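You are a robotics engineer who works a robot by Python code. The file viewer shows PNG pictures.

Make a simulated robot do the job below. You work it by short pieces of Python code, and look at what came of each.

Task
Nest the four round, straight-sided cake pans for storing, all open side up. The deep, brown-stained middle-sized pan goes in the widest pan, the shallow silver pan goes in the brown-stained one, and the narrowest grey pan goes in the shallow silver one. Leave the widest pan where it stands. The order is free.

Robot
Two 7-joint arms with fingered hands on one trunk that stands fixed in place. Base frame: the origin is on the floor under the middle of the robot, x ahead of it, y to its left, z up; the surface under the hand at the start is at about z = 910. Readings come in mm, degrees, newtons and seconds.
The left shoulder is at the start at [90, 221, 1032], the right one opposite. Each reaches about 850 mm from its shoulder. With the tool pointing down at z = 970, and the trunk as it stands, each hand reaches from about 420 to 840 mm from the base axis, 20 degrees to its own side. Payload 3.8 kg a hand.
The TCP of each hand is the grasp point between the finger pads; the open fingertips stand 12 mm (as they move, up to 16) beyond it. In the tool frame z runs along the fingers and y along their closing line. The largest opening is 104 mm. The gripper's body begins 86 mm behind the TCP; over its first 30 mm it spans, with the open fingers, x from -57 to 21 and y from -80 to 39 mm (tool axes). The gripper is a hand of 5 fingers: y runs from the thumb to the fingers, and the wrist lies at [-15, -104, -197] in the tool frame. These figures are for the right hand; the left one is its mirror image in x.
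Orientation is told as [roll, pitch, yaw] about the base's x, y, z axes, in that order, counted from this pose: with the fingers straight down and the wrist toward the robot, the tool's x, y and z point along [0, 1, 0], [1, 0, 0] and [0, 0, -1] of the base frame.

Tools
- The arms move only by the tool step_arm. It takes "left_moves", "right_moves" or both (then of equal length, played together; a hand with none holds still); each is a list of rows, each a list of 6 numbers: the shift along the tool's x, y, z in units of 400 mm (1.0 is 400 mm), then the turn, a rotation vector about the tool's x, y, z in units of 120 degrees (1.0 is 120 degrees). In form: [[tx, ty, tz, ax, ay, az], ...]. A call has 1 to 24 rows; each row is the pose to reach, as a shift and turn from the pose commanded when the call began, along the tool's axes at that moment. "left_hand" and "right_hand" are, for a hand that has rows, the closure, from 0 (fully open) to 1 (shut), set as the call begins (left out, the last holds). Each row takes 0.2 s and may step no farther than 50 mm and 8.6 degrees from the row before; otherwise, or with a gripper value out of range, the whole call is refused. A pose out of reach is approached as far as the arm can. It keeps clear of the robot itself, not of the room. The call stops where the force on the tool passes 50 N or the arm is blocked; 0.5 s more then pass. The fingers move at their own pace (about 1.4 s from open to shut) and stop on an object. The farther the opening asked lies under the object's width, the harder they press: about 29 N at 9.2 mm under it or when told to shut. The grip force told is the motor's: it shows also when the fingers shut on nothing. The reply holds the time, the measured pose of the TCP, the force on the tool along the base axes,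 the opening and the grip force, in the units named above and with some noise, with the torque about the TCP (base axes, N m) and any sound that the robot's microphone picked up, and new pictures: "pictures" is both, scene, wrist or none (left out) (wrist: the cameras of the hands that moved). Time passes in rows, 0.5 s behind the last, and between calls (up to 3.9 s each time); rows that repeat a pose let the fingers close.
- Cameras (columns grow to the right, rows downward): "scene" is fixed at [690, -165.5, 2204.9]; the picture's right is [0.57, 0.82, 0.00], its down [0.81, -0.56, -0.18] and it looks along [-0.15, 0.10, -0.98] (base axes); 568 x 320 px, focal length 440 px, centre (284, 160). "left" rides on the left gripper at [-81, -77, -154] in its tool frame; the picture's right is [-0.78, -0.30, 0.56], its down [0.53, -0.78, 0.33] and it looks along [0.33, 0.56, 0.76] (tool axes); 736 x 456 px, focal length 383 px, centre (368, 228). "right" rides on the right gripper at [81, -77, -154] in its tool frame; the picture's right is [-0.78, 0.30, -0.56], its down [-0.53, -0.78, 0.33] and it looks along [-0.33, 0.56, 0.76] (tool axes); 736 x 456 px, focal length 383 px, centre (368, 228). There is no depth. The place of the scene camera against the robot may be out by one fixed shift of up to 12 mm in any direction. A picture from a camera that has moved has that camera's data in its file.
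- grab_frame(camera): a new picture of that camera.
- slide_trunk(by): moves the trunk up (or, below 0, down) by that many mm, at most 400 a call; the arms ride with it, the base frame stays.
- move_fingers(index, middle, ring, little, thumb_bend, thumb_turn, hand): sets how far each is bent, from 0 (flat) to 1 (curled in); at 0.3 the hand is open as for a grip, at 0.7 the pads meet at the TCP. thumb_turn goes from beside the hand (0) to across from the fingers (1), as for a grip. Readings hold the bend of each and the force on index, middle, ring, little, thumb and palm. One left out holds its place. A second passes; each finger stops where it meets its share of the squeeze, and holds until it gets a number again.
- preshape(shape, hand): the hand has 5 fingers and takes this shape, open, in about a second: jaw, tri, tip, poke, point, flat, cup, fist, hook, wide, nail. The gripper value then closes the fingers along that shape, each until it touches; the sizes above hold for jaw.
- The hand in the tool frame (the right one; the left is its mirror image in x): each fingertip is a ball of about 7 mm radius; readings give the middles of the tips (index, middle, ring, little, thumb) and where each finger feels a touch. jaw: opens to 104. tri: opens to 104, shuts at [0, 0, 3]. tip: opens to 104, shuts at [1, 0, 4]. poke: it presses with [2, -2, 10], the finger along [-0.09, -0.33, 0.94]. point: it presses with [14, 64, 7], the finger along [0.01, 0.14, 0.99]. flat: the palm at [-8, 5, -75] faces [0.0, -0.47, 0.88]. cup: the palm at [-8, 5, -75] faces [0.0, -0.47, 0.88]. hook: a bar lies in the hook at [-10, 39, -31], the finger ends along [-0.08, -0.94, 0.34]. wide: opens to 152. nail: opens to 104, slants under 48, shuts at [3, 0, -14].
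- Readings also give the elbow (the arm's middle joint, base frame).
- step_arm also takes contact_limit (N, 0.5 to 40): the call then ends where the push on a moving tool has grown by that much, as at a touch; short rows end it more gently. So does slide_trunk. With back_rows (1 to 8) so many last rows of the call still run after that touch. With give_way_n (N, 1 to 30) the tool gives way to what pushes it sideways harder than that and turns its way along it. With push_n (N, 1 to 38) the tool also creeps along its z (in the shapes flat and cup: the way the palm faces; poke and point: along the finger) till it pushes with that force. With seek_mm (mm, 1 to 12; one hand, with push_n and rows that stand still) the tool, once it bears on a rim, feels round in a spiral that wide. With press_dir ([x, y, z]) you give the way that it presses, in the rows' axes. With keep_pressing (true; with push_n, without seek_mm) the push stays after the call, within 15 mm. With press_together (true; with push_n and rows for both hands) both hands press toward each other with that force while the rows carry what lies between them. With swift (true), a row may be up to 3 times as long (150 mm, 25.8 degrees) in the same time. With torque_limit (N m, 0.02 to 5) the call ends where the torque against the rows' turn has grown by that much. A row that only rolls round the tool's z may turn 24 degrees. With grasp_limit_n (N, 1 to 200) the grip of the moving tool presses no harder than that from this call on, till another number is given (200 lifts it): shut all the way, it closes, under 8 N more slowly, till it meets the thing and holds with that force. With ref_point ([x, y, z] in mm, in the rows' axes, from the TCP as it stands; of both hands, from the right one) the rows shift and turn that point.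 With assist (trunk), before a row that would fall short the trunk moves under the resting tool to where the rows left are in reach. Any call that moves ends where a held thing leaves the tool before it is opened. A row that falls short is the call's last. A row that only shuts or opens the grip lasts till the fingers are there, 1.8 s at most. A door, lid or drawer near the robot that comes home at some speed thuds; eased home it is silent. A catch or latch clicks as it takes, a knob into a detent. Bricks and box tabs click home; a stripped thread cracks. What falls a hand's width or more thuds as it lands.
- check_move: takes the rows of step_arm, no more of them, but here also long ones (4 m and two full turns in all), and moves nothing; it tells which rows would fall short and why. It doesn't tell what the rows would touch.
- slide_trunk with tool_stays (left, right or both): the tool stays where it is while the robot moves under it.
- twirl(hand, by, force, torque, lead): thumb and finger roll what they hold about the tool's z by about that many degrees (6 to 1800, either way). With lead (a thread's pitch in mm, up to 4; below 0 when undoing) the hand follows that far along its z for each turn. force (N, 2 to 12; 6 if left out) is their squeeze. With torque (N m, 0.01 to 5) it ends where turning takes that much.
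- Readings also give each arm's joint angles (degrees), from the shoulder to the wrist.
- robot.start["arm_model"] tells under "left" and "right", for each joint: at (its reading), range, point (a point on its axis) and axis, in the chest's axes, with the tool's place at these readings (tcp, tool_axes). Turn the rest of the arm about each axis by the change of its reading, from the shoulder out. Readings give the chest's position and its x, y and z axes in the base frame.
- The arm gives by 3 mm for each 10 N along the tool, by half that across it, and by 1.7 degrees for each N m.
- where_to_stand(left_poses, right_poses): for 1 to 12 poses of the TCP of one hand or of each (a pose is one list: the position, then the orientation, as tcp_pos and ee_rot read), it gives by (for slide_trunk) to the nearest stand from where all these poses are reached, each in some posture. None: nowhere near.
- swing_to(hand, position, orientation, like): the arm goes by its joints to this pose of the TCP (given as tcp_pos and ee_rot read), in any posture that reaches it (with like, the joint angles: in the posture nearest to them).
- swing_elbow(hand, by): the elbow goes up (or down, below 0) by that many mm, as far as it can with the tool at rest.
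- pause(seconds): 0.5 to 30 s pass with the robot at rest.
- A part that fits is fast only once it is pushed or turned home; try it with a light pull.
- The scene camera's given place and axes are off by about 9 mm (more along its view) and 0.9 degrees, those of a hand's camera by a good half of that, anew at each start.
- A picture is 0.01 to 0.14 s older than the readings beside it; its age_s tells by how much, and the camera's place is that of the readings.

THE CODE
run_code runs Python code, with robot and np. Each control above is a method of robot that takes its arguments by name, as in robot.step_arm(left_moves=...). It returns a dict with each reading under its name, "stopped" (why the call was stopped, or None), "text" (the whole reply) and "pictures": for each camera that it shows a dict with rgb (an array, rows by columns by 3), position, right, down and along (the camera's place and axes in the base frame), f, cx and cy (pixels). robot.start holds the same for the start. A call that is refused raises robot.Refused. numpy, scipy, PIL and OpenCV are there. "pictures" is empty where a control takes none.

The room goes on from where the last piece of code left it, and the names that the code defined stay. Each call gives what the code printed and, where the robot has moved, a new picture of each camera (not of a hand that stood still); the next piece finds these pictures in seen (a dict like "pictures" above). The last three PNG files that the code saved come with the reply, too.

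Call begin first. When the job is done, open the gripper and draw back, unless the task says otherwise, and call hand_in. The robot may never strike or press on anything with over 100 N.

Request:
begin()

```text
The code runs in /workdir/runs/start0.
time_s: 0.0
left_tcp_pos: [560.6, 235.5, 1163.2]
left_ee_rot: [0.0, 0.1, 0.0]
left_force: [-0.3, 0.0, 0.9]
left_torque: [-0.01, 0.02, -0.01]
left_finger_gap: 103.6
left_gripper_force: 0.1
left_shape: jaw
left_bend: [0.3, 0.3, 0.3, 0.3, 0.3, 0.97]
left_finger forces: [0.0, 0.1, 0.0, 0.0, 0.1, 0.0]
left_fingertips: [[-6.4, 58.5, 2.4], [10.8, 59.7, 4.0], [28.5, 59.8, -0.3], [42.7, 56.8, -18.3], [-0.5, -58.5, 1.4]]
left_joint angles: [117.2, 39.9, -44.1, 86.3, 66.1, -115.2, 32.9]
left_elbow: [317.4, 393.6, 1097.9]
right_tcp_pos: [557.2, -177.8, 1229.3]
right_ee_rot: [0.1, 0.0, 0.0]
right_force: [-0.2, -0.1, 0.2]
right_torque: [0.0, 0.0, -0.01]
right_finger_gap: 103.5
right_gripper_force: 0.0
right_shape: jaw
right_bend: [0.3, 0.3, 0.3, 0.3, 0.3, 0.97]
right_finger forces: [0.0, 0.1, 0.0, 0.0, 0.0, 0.1]
right_fingertips: [[6.3, 58.3, 3.0], [-10.8, 59.1, 4.3], [-28.0, 59.0, -0.3], [-42.5, 57.6, -18.1], [0.0, -59.4, 2.7]]
right_joint angles: [135.1, 30.8, -58.6, 71.9, -106.3, 113.0, -144.2]
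right_elbow: [317.7, -348.7, 1171.7]
trunk travel left (down, up): [-125.0, 331.0]
chest position: [52.4, -0.3, 1043.8]
chest axes: [[0.9592, -0.0002, -0.2826], [0.0002, 1.0, 0.0], [0.2826, 0.0, 0.9592]]
at 0 s; pictures: scene, right, left
```

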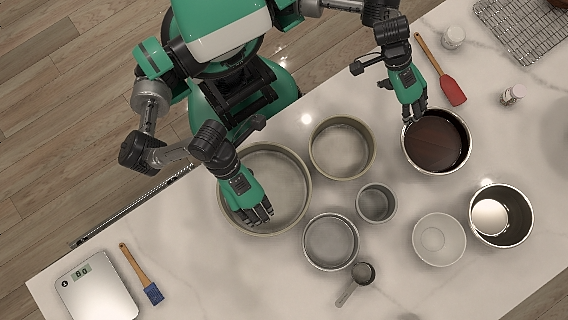

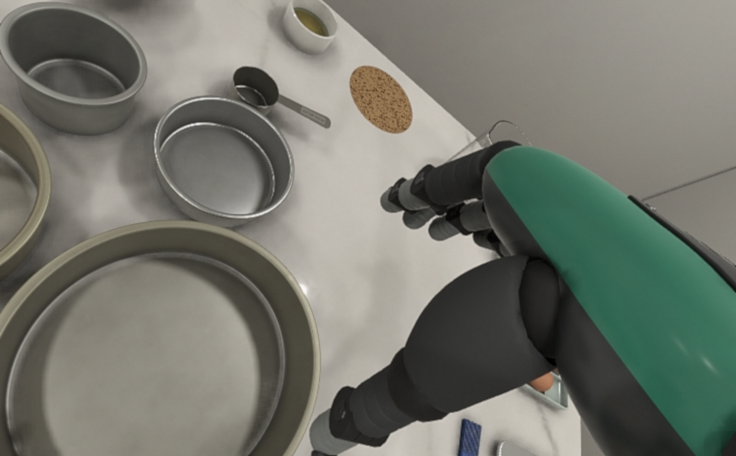

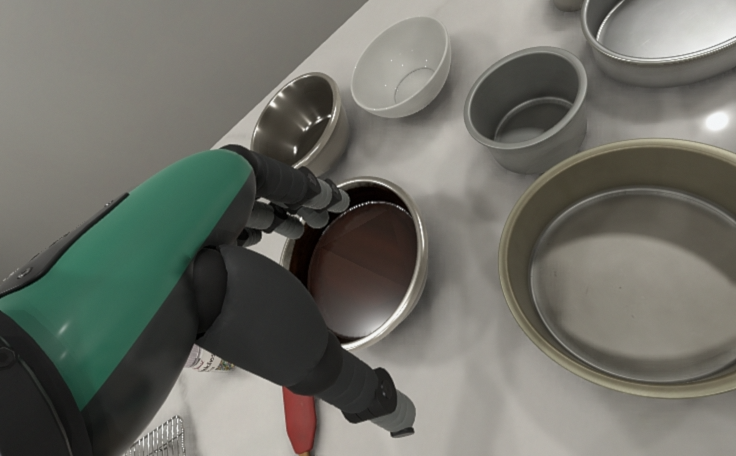

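```python
from PIL import Image
import cv2, json
s=robot.start
print(s.keys())
for k,p in s['pictures'].items():
    print(k,{a:b for a,b in p.items() if a!='rgb'})
print(s['arm_model'])
P0=s['pictures']
im=Image.fromarray(P0['scene']['rgb'])
im.crop((200,90,480,320)).resize((1400,1150),Image.BICUBIC).save('a.png')
Image.fromarray(P0['right']['rgb']).resize((1472,912),Image.BICUBIC).save('b.png')
Image.fromarray(P0['left']['rgb']).resize((1472,912),Image.BICUBIC).save('c.png')
```

```text
dict_keys(['stopped', 'text', 'time_s', 'left_tcp_pos', 'left_ee_rot', 'left_force', 'left_torque', 'left_finger_gap', 'left_gripper_force', 'left_shape', 'left_bend', 'left_finger forces', 'left_fingertips', 'left_joint angles', 'left_elbow', 'right_tcp_pos', 'right_ee_rot', 'right_force', 'right_torque', 'right_finger_gap', 'right_gripper_force', 'right_shape', 'right_bend', 'right_finger forces', 'right_fingertips', 'right_joint angles', 'right_elbow', 'trunk travel left (down, up)', 'chest position', 'chest axes', 'pictures', 'arm_model'])
scene {'position': array([ 690. , -165.5, 2204.9]), 'right': array([0.5694, 0.822 , 0.    ]), 'down': array([ 0.809 , -0.5604, -0.1775]), 'along': array([-0.1459,  0.1011, -0.9841]), 'f': 439.6, 'cx': 284.0, 'cy': 160.0, 'age_s': 0.073}
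right {'position': array([ 479.9,  -96.8, 1384. ]), 'right': array([ 0.2971, -0.7765,  0.5556]), 'down': array([-0.7777, -0.5344, -0.3311]), 'along': array([ 0.554 , -0.3337, -0.7627]), 'f': 383.4, 'cx': 368.0, 'cy': 228.0, 'age_s': 0.072}
left {'position': array([ 483.1,  156.4, 1317.5]), 'right': array([-0.2968, -0.7754, -0.5573]), 'down': array([-0.777 ,  0.5354, -0.3311]), 'along': array([ 0.5551,  0.3348, -0.7614]), 'f': 383.4, 'cx': 368.0, 'cy': 228.0, 'age_s': 0.087}
{'left': {'at': [117.19, 39.87, -44.07, 86.35, 66.09, -115.17, 32.92], 'range': [[-66.0, 170.0], [-23.0, 147.0], [-147.0, 147.0], [2.0, 144.0], [-164.0, 164.0], [-115.0, 115.0], [-172.0, 172.0]], 'point': [[39.6, 152.1, 0.2], [39.6, 221.1, 0.2], [99.4, 277.2, 30.9], [240.9, 392.5, 127.6], [272.6, 360.8, 227.0], [297.4, 251.1, 419.6], [341.6, 251.1, 386.8]], 'axis': [[0.0, -1.0, 0.0], [-0.4573, 0.0, 0.8893], [-0.6826, -0.641, -0.351], [0.7276, -0.5514, -0.408], [-0.1113, 0.4919, -0.8635], [-0.3238, -0.8394, -0.4365], [-0.803, -0.0001, 0.596]], 'slides': [False, False, False, False, False, False, False], 'tcp': [453.4, 236.1, 259.9], 'tool_axes': [[-0.0001, 1.0, 0.0001], [0.9592, 0.0001, 0.2826], [0.2826, 0.0001, -0.9592]]}, 'right': {'at': [135.06, 30.83, -58.64, 71.95, -106.26, 113.01, -144.2], 'range': [[-66.0, 170.0], [-23.0, 147.0], [-147.0, 147.0], [2.0, 144.0], [-164.0, 164.0], [-115.0, 115.0], [-172.0, 172.0]], 'point': [[39.6, -152.1, 0.2], [39.6, -221.1, 0.2], [92.7, -266.0, 53.4], [214.9, -349.1, 197.8], [246.3, -313.7, 296.0], [275.6, -193.6, 481.7], [319.7, -193.6, 448.9]], 'axis': [[0.0, -1.0, 0.0], [0.7081, 0.0, -0.7061], [0.6064, -0.5125, 0.608], [-0.7929, -0.4469, 0.4142], [0.1314, 0.5384, 0.8324], [-0.3491, 0.811, -0.4694], [0.8026, 0.0002, -0.5965]], 'slides': [False, False, False, False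, False, False, False], 'tcp': [431.4, -178.6, 321.9], 'tool_axes': [[-0.0003, 1.0, 0.0001], [0.9594, 0.0002, 0.2821], [0.2821, 0.0001, -0.9594]]}}
at 0 s; pictures: a.png, b.png, c.png
```

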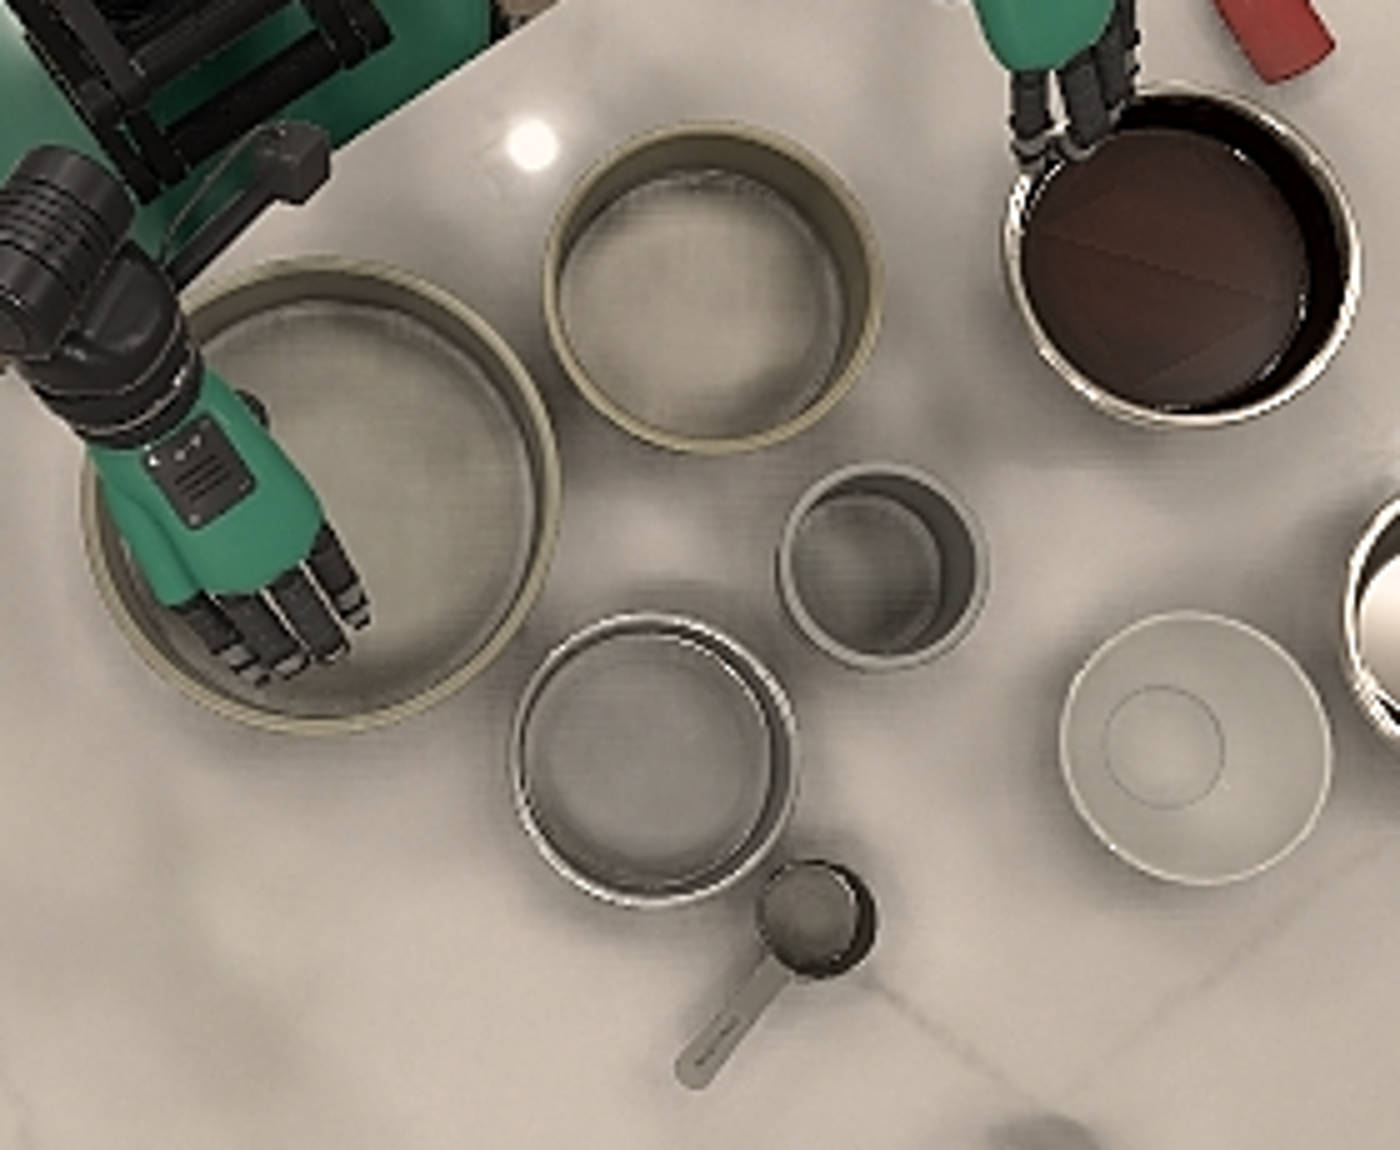

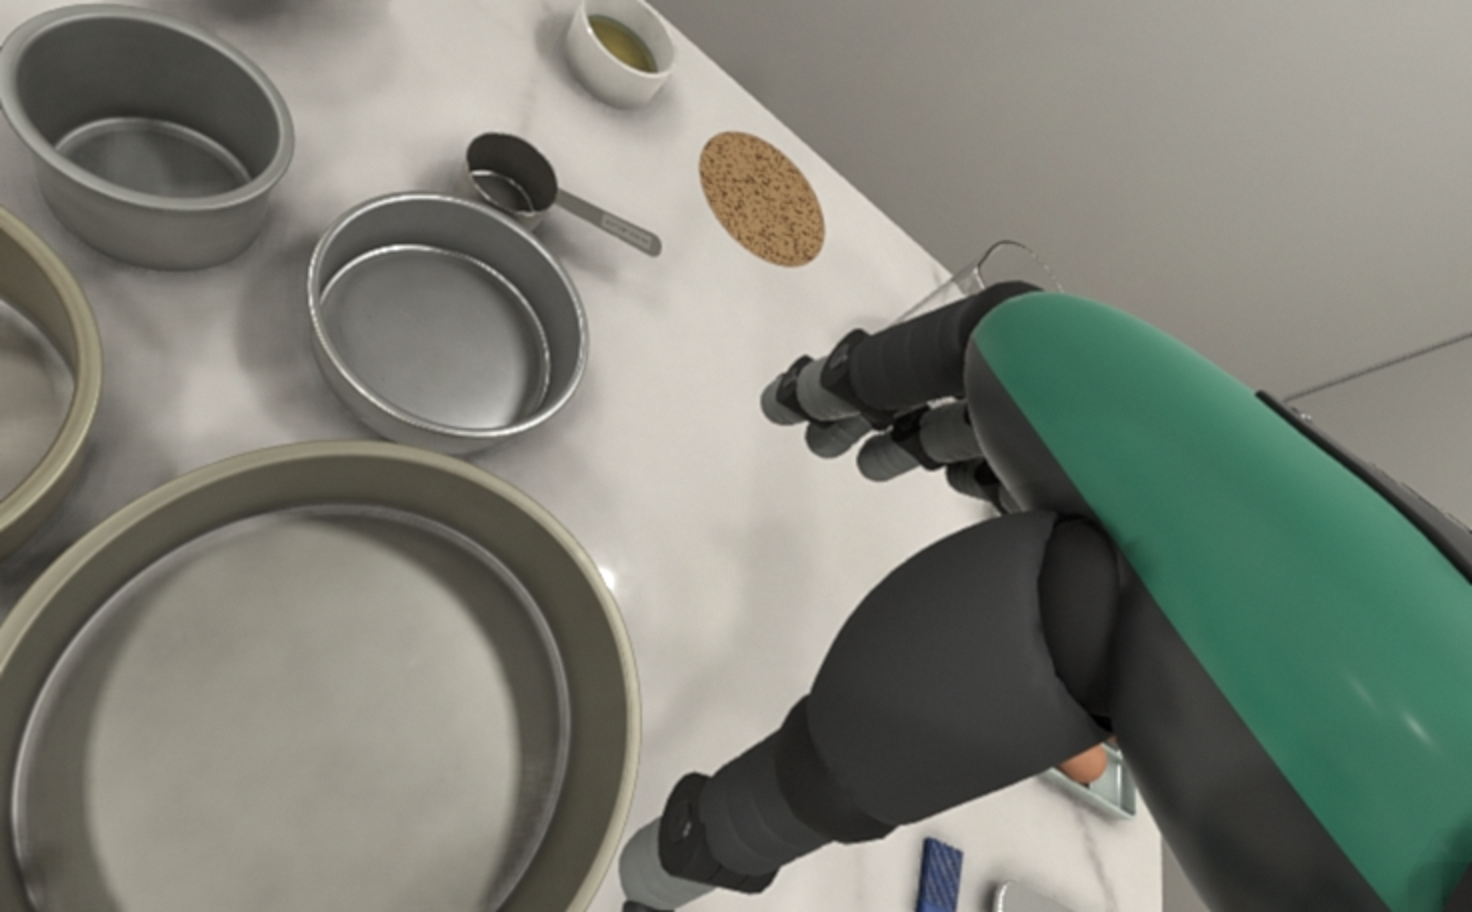

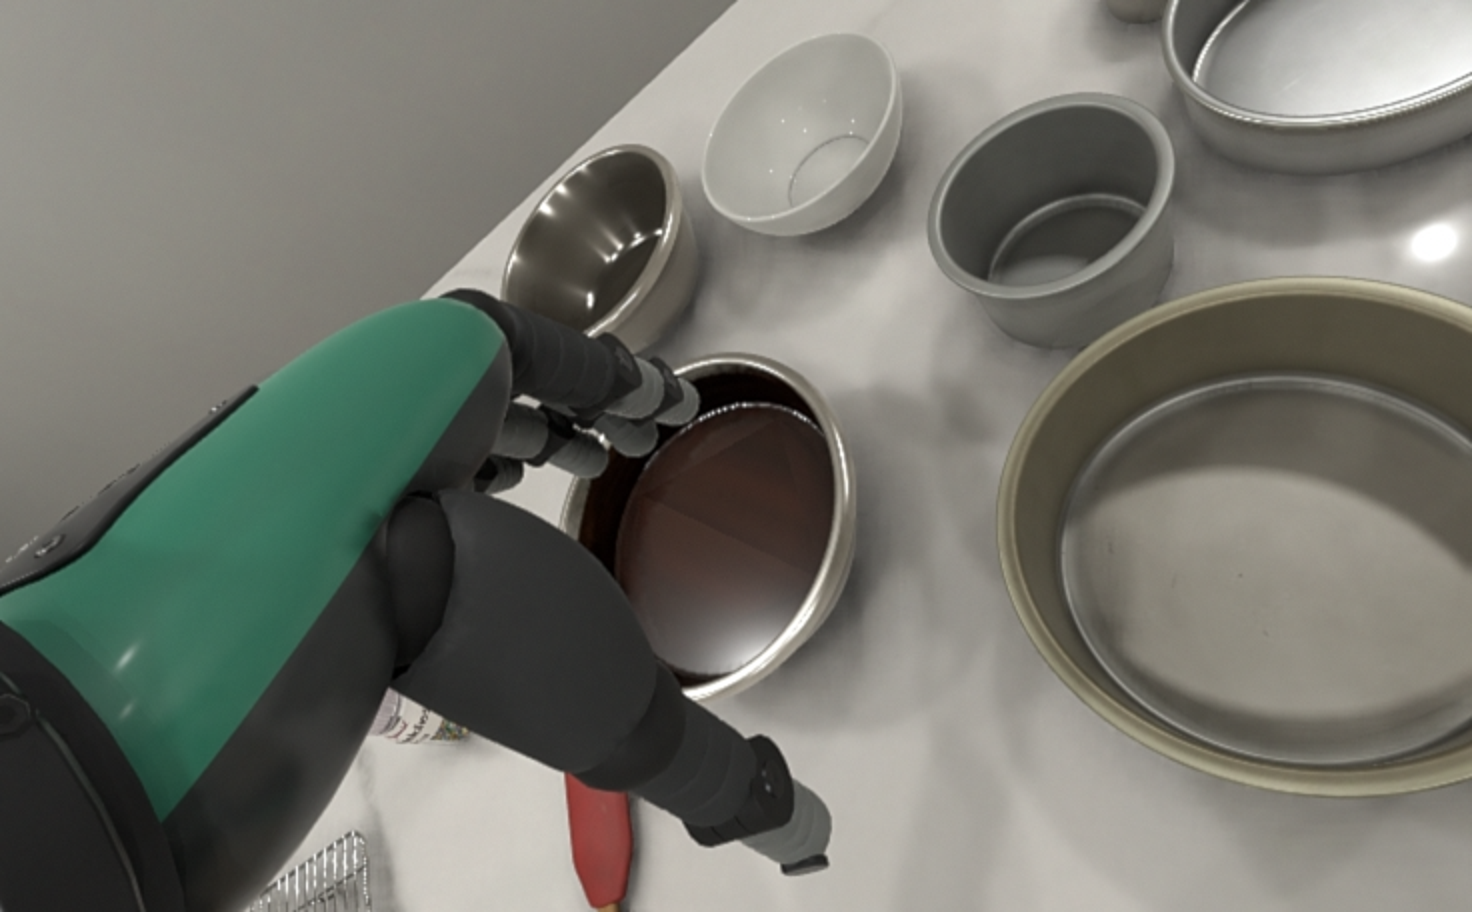

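```python
from scipy.optimize import least_squares
from scipy.spatial.transform import Rotation as Rot
from PIL import ImageDraw
def ray(p,u,v):
    d=p['along']+p['right']*(u-p['cx'])/p['f']+p['down']*(v-p['cy'])/p['f']
    return d/np.linalg.norm(d)
def onz(p,u,v,z):
    d=ray(p,u,v); return p['position']+d*(z-p['position'][2])/d[2]
def proj(p,X):
    X=np.atleast_2d(X)-p['position']
    z=X@p['along']
    return np.stack([p['cx']+p['f']*(X@p['right'])/z,p['cy']+p['f']*(X@p['down'])/z],1)
def circ(pts):
    pts=np.array(pts)[:,:2]
    A=np.c_[2*pts,np.ones(len(pts))]; b=(pts**2).sum(1)
    s=np.linalg.lstsq(A,b,rcond=None)[0]
    r=np.sqrt(s[2]+s[0]**2+s[1]**2)
    return s[0],s[1],r,np.std(np.linalg.norm(pts-s[:2],axis=1))
sc=lambda L:[(200+(u+.5)/5-.5,90+(v+.5)/5-.5) for u,v in L]
h=lambda L:[((u+.5)/2-.5,(v+.5)/2-.5) for u,v in L]
obs={
'wide':{'scene':sc([(320,254),(562,490),(320,735),(81,500),(490,325),(490,668),(152,668)]),
        'right':h([(340,440),(520,488),(610,590),(641,720),(620,850),(180,478),(60,560),(0,625)])},
'brown':{'scene':sc([(712,120),(884,285),(712,456),(543,285),(594,168),(833,168),(833,406),(594,406)]),
        'left':h([(1300,276),(1150,308),(1040,400),(997,530),(1040,655),(1160,750),(1340,797),(1460,294)]),
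        'right':h([(0,205),(70,270),(103,370),(80,455),(20,520)])},
'silver':{'scene':sc([(655,611),(800,758),(655,909),(509,758),(552,654),(758,654),(552,864)]),
        'right':h([(410,192),(520,225),(588,335),(560,410),(470,440),(370,400),(307,290),(335,222)]),
        'left':h([(1162,20),(1190,95),(1310,130),(1400,118),(1470,92)])},
'grey':{'scene':sc([(884,461),(991,566),(884,672),(777,566),(808,491),(959,491),(959,641),(808,641)]),
        'right':h([(100,3),(220,45),(294,140),(260,195),(190,210),(60,170),(0,85),(30,18)]),
        'left':h([(1085,92),(1160,122),(1175,170),(1130,252),(1010,298),(945,270),(927,220),(975,135)])}}
for n,o in obs.items():
    print(n)
    for z in (950,960,970,980,990,1000):
        print(z,{c:np.round(circ([onz(P0[c],u,v,z) for u,v in L]),1).tolist() for c,L in o.items()})
```

```text
wide
950 {'scene': [537.7, -130.1, 138.3, 0.7], 'right': [531.5, -153.7, 151.3, 0.8]}
960 {'scene': [538.9, -130.4, 137.2, 0.7], 'right': [530.3, -152.3, 147.8, 0.7]}
970 {'scene': [540.1, -130.7, 136.1, 0.6], 'right': [529.1, -151.0, 144.3, 0.7]}
980 {'scene': [541.3, -131.0, 135.0, 0.6], 'right': [527.9, -149.7, 140.8, 0.7]}
990 {'scene': [542.5, -131.3, 133.9, 0.6], 'right': [526.8, -148.4, 137.3, 0.7]}
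1000 {'scene': [543.8, -131.5, 132.8, 0.6], 'right': [525.6, -147.1, 133.9, 0.7]}
brown
950 {'scene': [568.2, 125.8, 99.6, 0.9], 'left': [576.5, 104.7, 108.4, 0.9], 'right': [562.0, 127.3, 109.7, 0.3]}
960 {'scene': [569.2, 123.4, 98.8, 0.9], 'left': [574.0, 106.1, 105.5, 0.9], 'right': [560.1, 122.1, 107.1, 0.3]}
970 {'scene': [570.2, 121.1, 98.0, 0.9], 'left': [571.5, 107.5, 102.5, 0.9], 'right': [558.2, 116.9, 104.6, 0.3]}
980 {'scene': [571.1, 118.8, 97.2, 0.9], 'left': [568.9, 109.0, 99.6, 0.9], 'right': [556.3, 111.8, 102.1, 0.3]}
990 {'scene': [572.1, 116.5, 96.5, 0.9], 'left': [566.4, 110.4, 96.6, 0.8], 'right': [554.4, 106.6, 99.6, 0.3]}
1000 {'scene': [573.1, 114.1, 95.7, 0.9], 'left': [563.8, 111.8, 93.7, 0.8], 'right': [552.6, 101.5, 97.0, 0.3]}
silver
950 {'scene': [769.0, -60.9, 82.1, 0.5], 'right': [767.2, -74.8, 85.8, 0.4], 'left': [774.7, -78.7, 87.7, 0.4]}
960 {'scene': [768.4, -61.7, 81.5, 0.5], 'right': [760.6, -75.3, 83.8, 0.4], 'left': [766.8, -72.3, 85.3, 0.4]}
970 {'scene': [767.8, -62.6, 80.8, 0.5], 'right': [753.9, -75.8, 81.8, 0.4], 'left': [758.8, -65.9, 82.9, 0.4]}
980 {'scene': [767.1, -63.4, 80.2, 0.5], 'right': [747.3, -76.4, 79.8, 0.4], 'left': [750.9, -59.5, 80.5, 0.4]}
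990 {'scene': [766.5, -64.2, 79.5, 0.5], 'right': [740.7, -76.9, 77.9, 0.4], 'left': [742.9, -53.1, 78.2, 0.4]}
1000 {'scene': [765.9, -65.1, 78.8, 0.5], 'right': [734.1, -77.4, 75.9, 0.4], 'left': [735.0, -46.7, 75.8, 0.4]}
grey
950 {'scene': [755.5, 109.4, 60.6, 0.9], 'right': [767.8, 112.1, 64.5, 1.6], 'left': [781.5, 90.1, 64.9, 0.7]}
960 {'scene': [754.9, 107.3, 60.1, 0.9], 'right': [761.1, 107.3, 63.0, 1.5], 'left': [773.4, 91.9, 63.1, 0.7]}
970 {'scene': [754.4, 105.1, 59.6, 0.9], 'right': [754.5, 102.5, 61.5, 1.5], 'left': [765.3, 93.7, 61.4, 0.7]}
980 {'scene': [753.9, 102.9, 59.2, 0.9], 'right': [747.9, 97.7, 60.1, 1.5], 'left': [757.1, 95.5, 59.6, 0.7]}
990 {'scene': [753.4, 100.7, 58.7, 0.8], 'right': [741.2, 92.9, 58.6, 1.4], 'left': [749.0, 97.3, 57.9, 0.7]}
1000 {'scene': [752.9, 98.5, 58.2, 0.8], 'right': [734.6, 88.1, 57.1, 1.4], 'left': [740.9, 99.1, 56.1, 0.6]}
at 0 s; pictures: none, as the robot has not moved
```

```python
R0=np.array([[0,1,0],[1,0,0],[0,0,-1.]]).T
def Rof(rpy): return Rot.from_euler('xyz',rpy,degrees=True).as_matrix()@R0
last=dict(robot.start)
def upd(r):
    global last
    last.update({k:v for k,v in r.items() if k not in('pictures',)})
    return r
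def show(r,hd,fing=True):
    print('t',r.get('time_s'),'stop',r['stopped'],'pos',r[hd+'_tcp_pos'],'rot',r[hd+'_ee_rot'],'F',r[hd+'_force'],'T',r[hd+'_torque'],'gap',r[hd+'_finger_gap'],'gf',r[hd+'_gripper_force'])
    if fing: print('   bend',r[hd+'_bend'],'ff',r[hd+'_finger forces'],'\n   tips',r[hd+'_fingertips'])
pics=[]
r=upd(robot.preshape(shape='wide',hand='right')); print(r['text'])
g=robot.grab_frame(camera='right'); print(g.keys()); pics.append(g['pictures']['right']['rgb'])
for b in (0.0,0.1,0.2,0.4,0.5):
    r=upd(robot.move_fingers(index=b,middle=b,ring=b,little=b,thumb_bend=b,thumb_turn=0.97,hand='right')); show(r,'right')
    pics.append(robot.grab_frame(camera='right')['pictures']['right']['rgb'])
Image.fromarray(np.vstack([np.hstack(pics[i:i+2]) for i in (0,2,4)])).save('a.png')
```

```text
time_s: 0.9
left_tcp_pos: [560.6, 235.7, 1163.2]
left_ee_rot: [0.0, 0.1, 0.0]
left_force: [-0.8, 0.3, 0.1]
left_torque: [0.0, -0.05, -0.02]
left_finger_gap: 103.6
left_gripper_force: 0.0
left_shape: jaw
left_bend: [0.3, 0.3, 0.3, 0.3, 0.3, 0.97]
left_finger forces: [0.0, 0.1, 0.0, 0.0, 0.0, 0.0]
left_fingertips: [[-6.4, 58.5, 2.4], [10.8, 59.7, 4.0], [28.5, 59.8, -0.3], [42.7, 56.8, -18.3], [-0.5, -58.5, 1.4]]
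left_joint angles: [117.2, 39.9, -44.1, 86.3, 66.1, -115.2, 32.9]
left_elbow: [320.2, 391.1, 1099.6]
right_tcp_pos: [557.3, -177.8, 1229.4]
right_ee_rot: [0.1, -0.1, 0.0]
right_force: [0.2, -0.7, 0.2]
right_torque: [0.0, 0.01, 0.0]
right_finger_gap: 149.0
right_gripper_force: 0.0
right_shape: wide
right_bend: [0.14, 0.18, 0.16, 0.03, 0.0, 1.0]
right_finger forces: [0.1, 0.1, 0.0, 0.1, 0.1, 0.1]
right_fingertips: [[6.3, 81.6, -13.9], [-11.1, 80.3, -10.5], [-28.4, 79.0, -13.2], [-44.8, 75.0, -34.7], [-0.9, -82.9, -13.4]]
right_joint angles: [135.1, 30.8, -58.6, 71.9, -106.3, 113.0, -144.2]
right_elbow: [317.7, -348.7, 1171.7]
trunk travel left (down, up): [-125.0, 331.0]
chest position: [52.4, -0.3, 1043.8]
chest axes: [[0.9592, 0.0, -0.2826], [0.0, 1.0, 0.0], [0.2826, 0.0, 0.9592]]
dict_keys(['stopped', 'text', 'taken', 'pictures'])
t 2.2 stop None pos [557.2, -177.8, 1229.3] rot [0.1, -0.1, 0.0] F [-0.3, -0.1, 0.1] T [-0.01, -0.01, 0.01] gap 160.6 gf 0.2
   bend [0.01, 0.08, 0.02, 0.0, 0.03, 0.93] ff [0.1, 0.1, 0.1, 0.1, 0.1, 0.0] 
   tips [[12.0, 95.8, -24.3], [-9.8, 94.3, -11.2], [-31.7, 96.9, -22.7], [-53.0, 75.8, -37.2], [5.9, -79.2, -7.3]]
t 3.2 stop None pos [557.2, -177.8, 1229.3] rot [0.1, 0.0, 0.0] F [0.2, 0.4, -0.3] T [-0.03, -0.02, -0.03] gap 144.9 gf 0.2
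   bend [0.1, 0.1, 0.1, 0.1, 0.12, 0.94] ff [0.0, 0.1, 0.0, 0.0, 0.1, 0.0] 
   tips [[9.6, 83.8, -10.9], [-11.4, 91.8, -8.0], [-30.4, 86.1, -14.6], [-49.8, 70.0, -29.8], [6.3, -76.0, -5.5]]
t 4.1 stop None pos [557.2, -177.8, 1229.3] rot [0.1, 0.0, 0.0] F [-0.5, -0.2, -0.1] T [-0.02, -0.01, 0.01] gap 125.2 gf 0.0
   bend [0.2, 0.2, 0.2, 0.19, 0.18, 0.95] ff [0.0, 0.0, 0.0, 0.1, 0.0, 0.0] 
   tips [[6.9, 72.8, -3.8], [-10.4, 76.7, 0.1], [-28.2, 73.0, -6.1], [-46.4, 65.3, -23.9], [6.1, -67.0, -1.1]]
t 5.4 stop None pos [557.2, -177.8, 1229.3] rot [0.1, -0.1, 0.0] F [-0.5, -0.2, 0.4] T [-0.03, 0.01, 0.02] gap 79.3 gf 0.0
   bend [0.39, 0.4, 0.4, 0.41, 0.4, 0.96] ff [0.0, 0.0, 0.0, 0.1, 0.0, 0.0] 
   tips [[6.7, 46.9, 4.2], [-11.2, 45.9, 4.6], [-28.3, 47.5, 0.2], [-42.7, 46.6, -13.9], [4.3, -47.0, 2.9]]
t 6.3 stop None pos [557.2, -177.8, 1229.3] rot [0.1, -0.1, 0.0] F [0.5, -0.1, 0.0] T [-0.02, 0.01, -0.01] gap 52.5 gf 0.1
   bend [0.5, 0.5, 0.5, 0.49, 0.49, 0.97] ff [0.0, 0.1, 0.1, 0.0, 0.0, 0.0] 
   tips [[5.7, 32.9, 3.5], [-11.7, 32.7, 3.8], [-28.5, 34.3, 0.3], [-42.3, 36.9, -13.9], [5.4, -34.2, 3.0]]
at 6 s; pictures: scene, right, a.png
```

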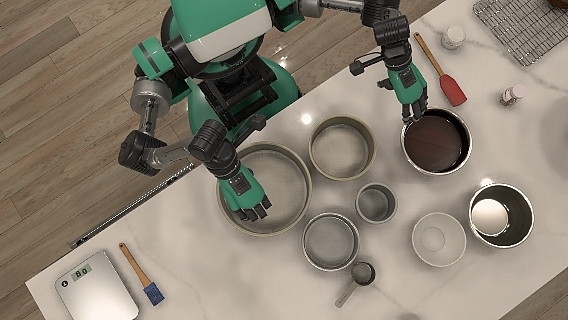

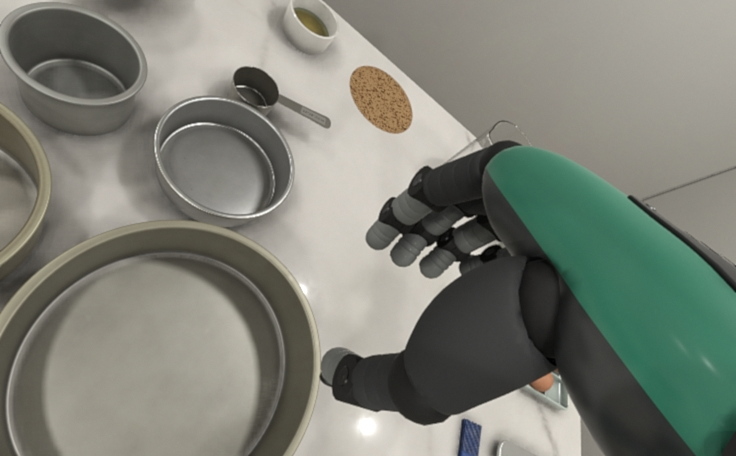

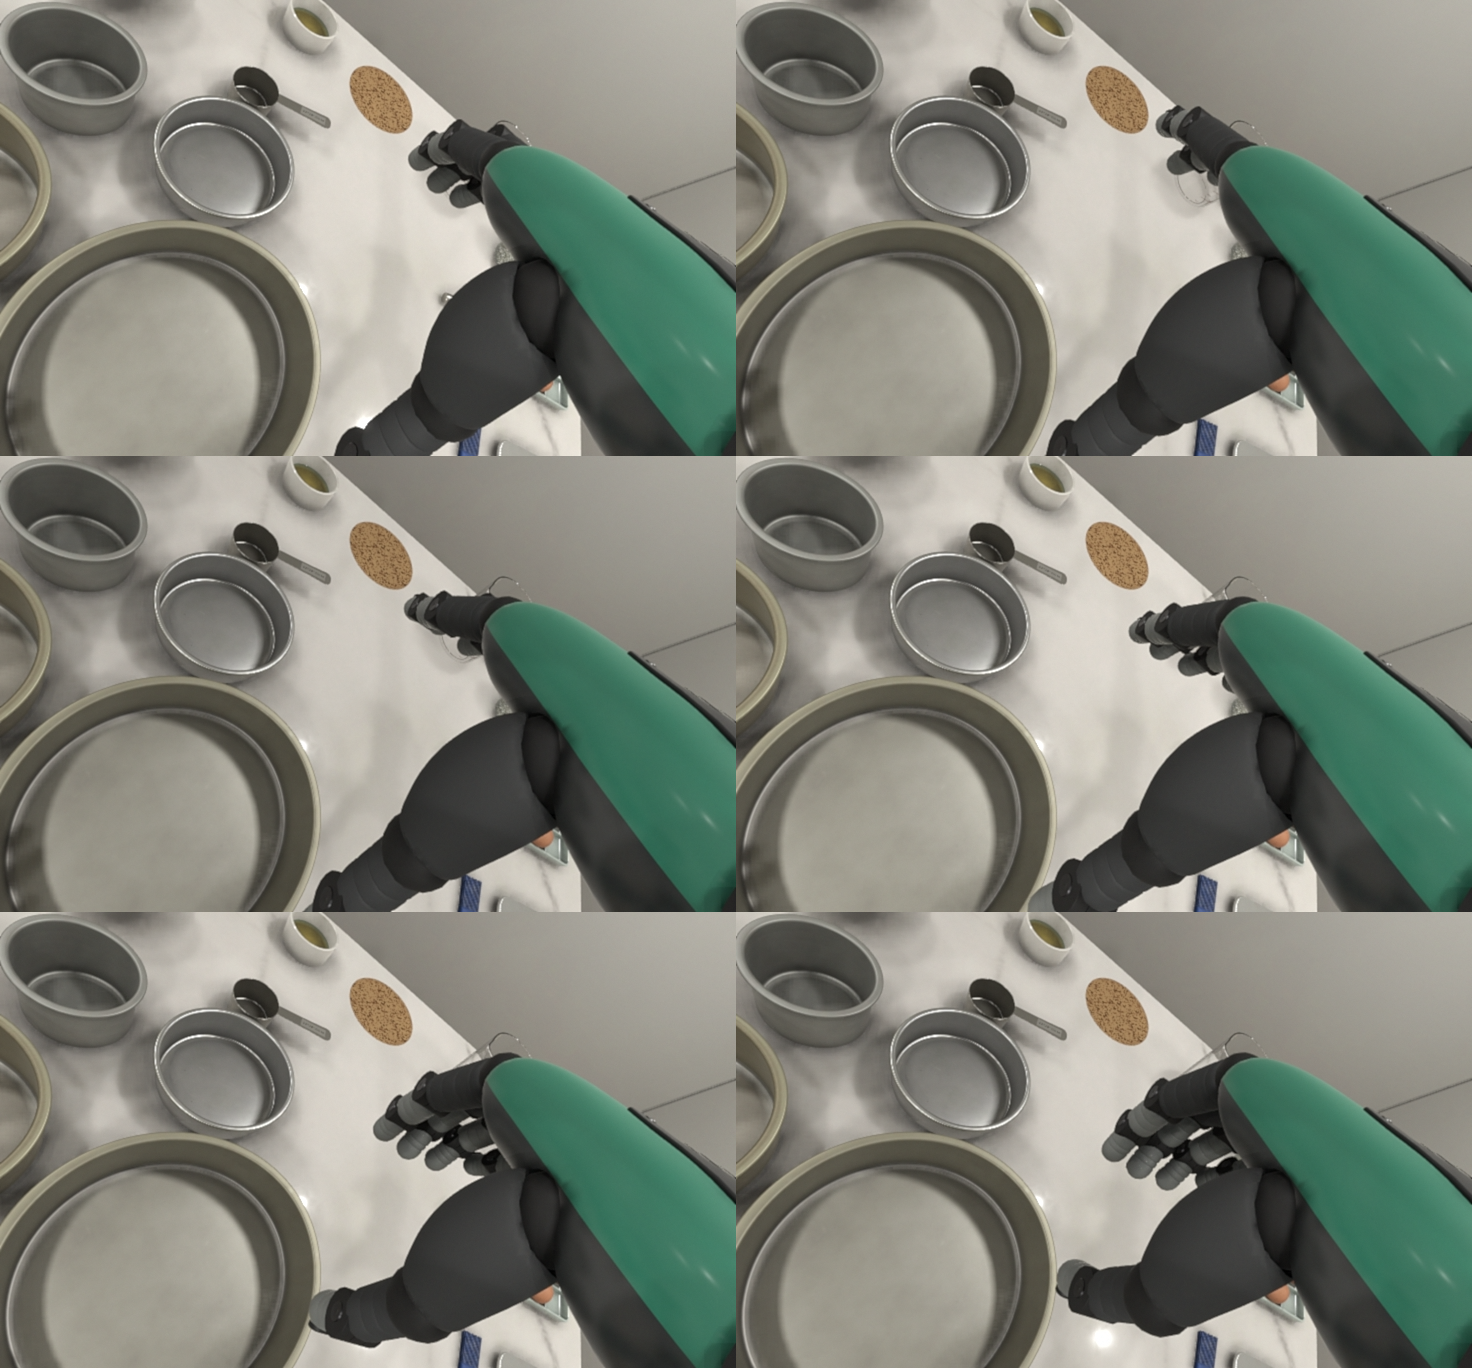

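```python
def cur(hd): return np.array(last[hd+'_tcp_pos'],float),Rof(last[hd+'_ee_rot'])
def rows_to(hd,pos,rpy=None,step=30,astep=6,hold=0,ease=True):
    p,R=cur(hd)
    R1=R if rpy is None else (Rof(rpy) if np.shape(rpy)==(3,) else rpy)
    d=R.T@(np.array(pos,float)-p); rv=np.degrees(Rot.from_matrix(R.T@R1).as_rotvec())
    n=max(1,int(np.ceil(max(np.linalg.norm(d)/step,np.linalg.norm(rv)/astep))))
    fr=[(i+1)/n for i in range(n)]
    if ease and 2<n<=20:
        fr=[0.35/n]+[(i+1)/n for i in range(n-1)]+[1-0.35/n,1]
    fr+= [1]*hold
    return [list(map(float,np.r_[d*f/400,rv*f/120])) for f in fr]
def go(hd,pos,rpy=None,step=30,astep=6,hold=0,quiet=False,fing=False,grip=None,**kw):
    if rpy is None: rpy=cur(hd)[1]
    while True:
        rows=rows_to(hd,pos,rpy,step,astep,hold)
        more=len(rows)>24
        a={hd+'_moves':rows[:24]}
        if grip is not None: a[hd+'_hand']=grip
        r=upd(robot.step_arm(**a,**kw))
        if not quiet or r['stopped']: show(r,hd,fing)
        if 'sound' in r['text'].lower() or 'short' in r['text'].lower(): print([l for l in r['text'].split('\n') if 'sound' in l.lower() or 'short' in l.lower()])
        if r['stopped'] or not more: return r
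def chk(hd,pos,rpy):
    rows=rows_to(hd,pos,rpy,step=60,astep=12,ease=False)
    r=robot.check_move(**{hd+'_moves':rows}); print(hd,pos,rpy,r['text'])
def snap(c):
    return robot.grab_frame(camera=c)['pictures'][c]
r=upd(robot.preshape(shape='jaw',hand='right'))
for pos in ([562,109,950],[562,109,1080],[760,-72,930],[760,-72,1080],[750,96,960],[750,96,1100],[530,-143,930],[530,-143,1100]):
    chk('right',pos,[0,0,0])
for pos in ([562,109,950],[750,96,960],[530,-143,930],[530,-143,1100]):
    chk('left',pos,[0,0,0])
```

```text
right [562, 109, 950] [0, 0, 0] every row is in reach
right fingertips at the last pose, as now bent (base frame): [[619.0, 114.0, 948.0], [620.0, 97.0, 946.0], [621.0, 80.0, 950.0], [617.0, 65.0, 968.0], [501.0, 108.0, 949.0]]
right [562, 109, 1080] [0, 0, 0] every row is in reach
right fingertips at the last pose, as now bent (base frame): [[619.0, 114.0, 1078.0], [620.0, 97.0, 1076.0], [621.0, 80.0, 1080.0], [617.0, 65.0, 1099.0], [501.0, 108.0, 1079.0]]
right [760, -72, 930] [0, 0, 0] every row is in reach
right fingertips at the last pose, as now bent (base frame): [[817.0, -67.0, 928.0], [818.0, -84.0, 926.0], [819.0, -101.0, 930.0], [816.0, -116.0, 949.0], [699.0, -73.0, 929.0]]
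right [760, -72, 1080] [0, 0, 0] right hand would fall short: row 5 (row 5: the arm is stretched; short by 12.0 mm and 0.0 degrees; no clear posture reaches the last pose from here; it does with the tool turned by [0.0, -15.0, 0.0] degrees about the base axes; with assist the robot looks for a place from which the rows are in reach)
right fingertips at the last pose, as now bent (base frame): [[817.0, -67.0, 1078.0], [818.0, -84.0, 1076.0], [819.0, -101.0, 1080.0], [816.0, -116.0, 1099.0], [699.0, -73.0, 1079.0]]
right [750, 96, 960] [0, 0, 0] right hand would fall short: row 8 (row 8: the arm is stretched; short by 35.0 mm and 0.0 degrees; no clear posture reaches the last pose from here; it does with the tool turned by [21.0, -21.0, 0.0] degrees about the base axes; with assist the robot looks for a place from which the rows are in reach)
right fingertips at the last pose, as now bent (base frame): [[807.0, 101.0, 958.0], [808.0, 84.0, 956.0], [809.0, 67.0, 960.0], [806.0, 52.0, 979.0], [689.0, 95.0, 959.0]]
right [750, 96, 1100] [0, 0, 0] right hand would fall short: row 5, 6 (row 5: the arm is stretched; short by 45.0 mm and 0.0 degrees; no clear posture reaches the last pose from here; with assist the robot looks for a place from which the rows are in reach)
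right fingertips at the last pose, as now bent (base frame): [[807.0, 101.0, 1098.0], [808.0, 84.0, 1096.0], [809.0, 67.0, 1100.0], [807.0, 52.0, 1119.0], [689.0, 95.0, 1099.0]]
right [530, -143, 930] [0, 0, 0] every row is in reach
right fingertips at the last pose, as now bent (base frame): [[587.0, -138.0, 929.0], [588.0, -155.0, 927.0], [589.0, -172.0, 931.0], [586.0, -187.0, 950.0], [469.0, -144.0, 930.0]]
right [530, -143, 1100] [0, 0, 0] every row is in reach
right fingertips at the last pose, as now bent (base frame): [[588.0, -138.0, 1099.0], [589.0, -155.0, 1097.0], [590.0, -172.0, 1101.0], [587.0, -187.0, 1120.0], [470.0, -144.0, 1100.0]]
left [562, 109, 950] [0, 0, 0] every row is in reach
left fingertips at the last pose, as now bent (base frame): [[620.0, 104.0, 948.0], [621.0, 121.0, 947.0], [622.0, 138.0, 951.0], [619.0, 153.0, 970.0], [503.0, 110.0, 949.0]]
left [750, 96, 960] [0, 0, 0] every row is in reach
left fingertips at the last pose, as now bent (base frame): [[808.0, 91.0, 959.0], [809.0, 108.0, 958.0], [810.0, 125.0, 962.0], [807.0, 140.0, 981.0], [691.0, 97.0, 959.0]]
left [530, -143, 930] [0, 0, 0] every row is in reach
left fingertips at the last pose, as now bent (base frame): [[588.0, -148.0, 928.0], [589.0, -131.0, 927.0], [590.0, -114.0, 931.0], [587.0, -99.0, 950.0], [471.0, -142.0, 929.0]]
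left [530, -143, 1100] [0, 0, 0] every row is in reach
left fingertips at the last pose, as now bent (base frame): [[588.0, -148.0, 1098.0], [589.0, -131.0, 1097.0], [590.0, -114.0, 1101.0], [587.0, -99.0, 1120.0], [471.0, -142.0, 1099.0]]
at 9 s; pictures: scene, right
```

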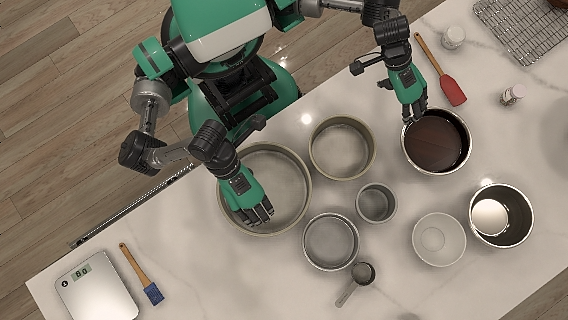

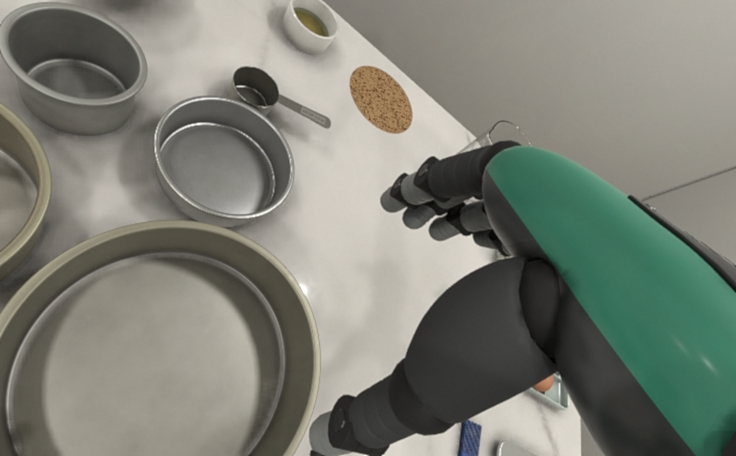

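```python
V=[('right',P0['right'],np.array(robot.start['right_tcp_pos']),Rof(robot.start['right_ee_rot'])),('left',P0['left'],np.array(robot.start['left_tcp_pos']),Rof(robot.start['left_ee_rot']))]
def view(hd):
    p=snap(hd); V.append((hd,p,)+cur(hd)); return p
go('right',[680,-140,1100],[0,0,0],hold=2); view('right')
go('right',[580,-260,1130],[0,0,35],hold=2); view('right')
go('right',[560,-370,1150],[0,0,55],hold=2); view('right')
go('left',[560,150,1130],[0,0,0],hold=2); view('left')
go('left',[680,80,1130],[0,0,-20],hold=2); view('left')
go('left',[560,-20,1150],[0,0,-30],hold=2); view('left')
Image.fromarray(np.vstack([np.hstack([V[i][1]['rgb'],V[i+1][1]['rgb']]) for i in (2,4,6)])).save('a.png')
print(last['left_joint angles'],last['right_joint angles'],last['left_elbow'],last['right_elbow'])
```

```text
t 13.9 stop None pos [678.5, -139.3, 1101.8] rot [0.1, 0.0, 0.0] F [-0.1, 1.0, -0.6] T [-0.02, -0.02, -0.04] gap 94.6 gf 0.1
t 16.2 stop None pos [604.2, -230.0, 1122.3] rot [-0.4, 0.2, 26.4] F [1.6, 0.3, -0.4] T [0.0, 0.02, -0.02] gap 94.6 gf 0.0
['right hand out of reach, approached as far as the arm can: row 6 (row 6: joint 7 at its end (1 is at the shoulder); short by 13.0 mm and 3.0 degrees)']
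t 16.9 stop None pos [604.1, -230.1, 1122.4] rot [-0.1, 0.3, 26.3] F [0.5, 0.3, 0.3] T [0.0, -0.02, 0.0] gap 94.6 gf 0.1
['right hand out of reach, approached as far as the arm can: row 1 (row 1: joint 7 at its end (1 is at the shoulder); short by 11.0 mm and 2.0 degrees)']
t 19.4 stop None pos [557.9, 150.6, 1130.7] rot [0.0, 0.1, 0.0] F [-0.4, -0.7, 0.2] T [0.0, -0.03, -0.02] gap 103.6 gf 0.0
t 21.9 stop None pos [680.4, 78.6, 1128.4] rot [0.0, -0.3, -20.0] F [-0.6, -0.8, -0.5] T [0.03, 0.01, -0.02] gap 103.6 gf 0.0
t 24.7 stop None pos [562.2, -19.5, 1150.6] rot [0.0, 0.0, -30.0] F [0.9, -0.1, 0.0] T [0.04, -0.04, -0.03] gap 103.6 gf 0.0
[122.5, 16.1, -60.9, 76.3, 78.9, -95.2, 30.0] [119.4, 47.1, -63.3, 79.5, -91.9, 91.9, -172.4] [356.1, 277.8, 1147.2] [293.3, -417.6, 1116.0]
at 25 s; pictures: scene, right, left, a.png
```

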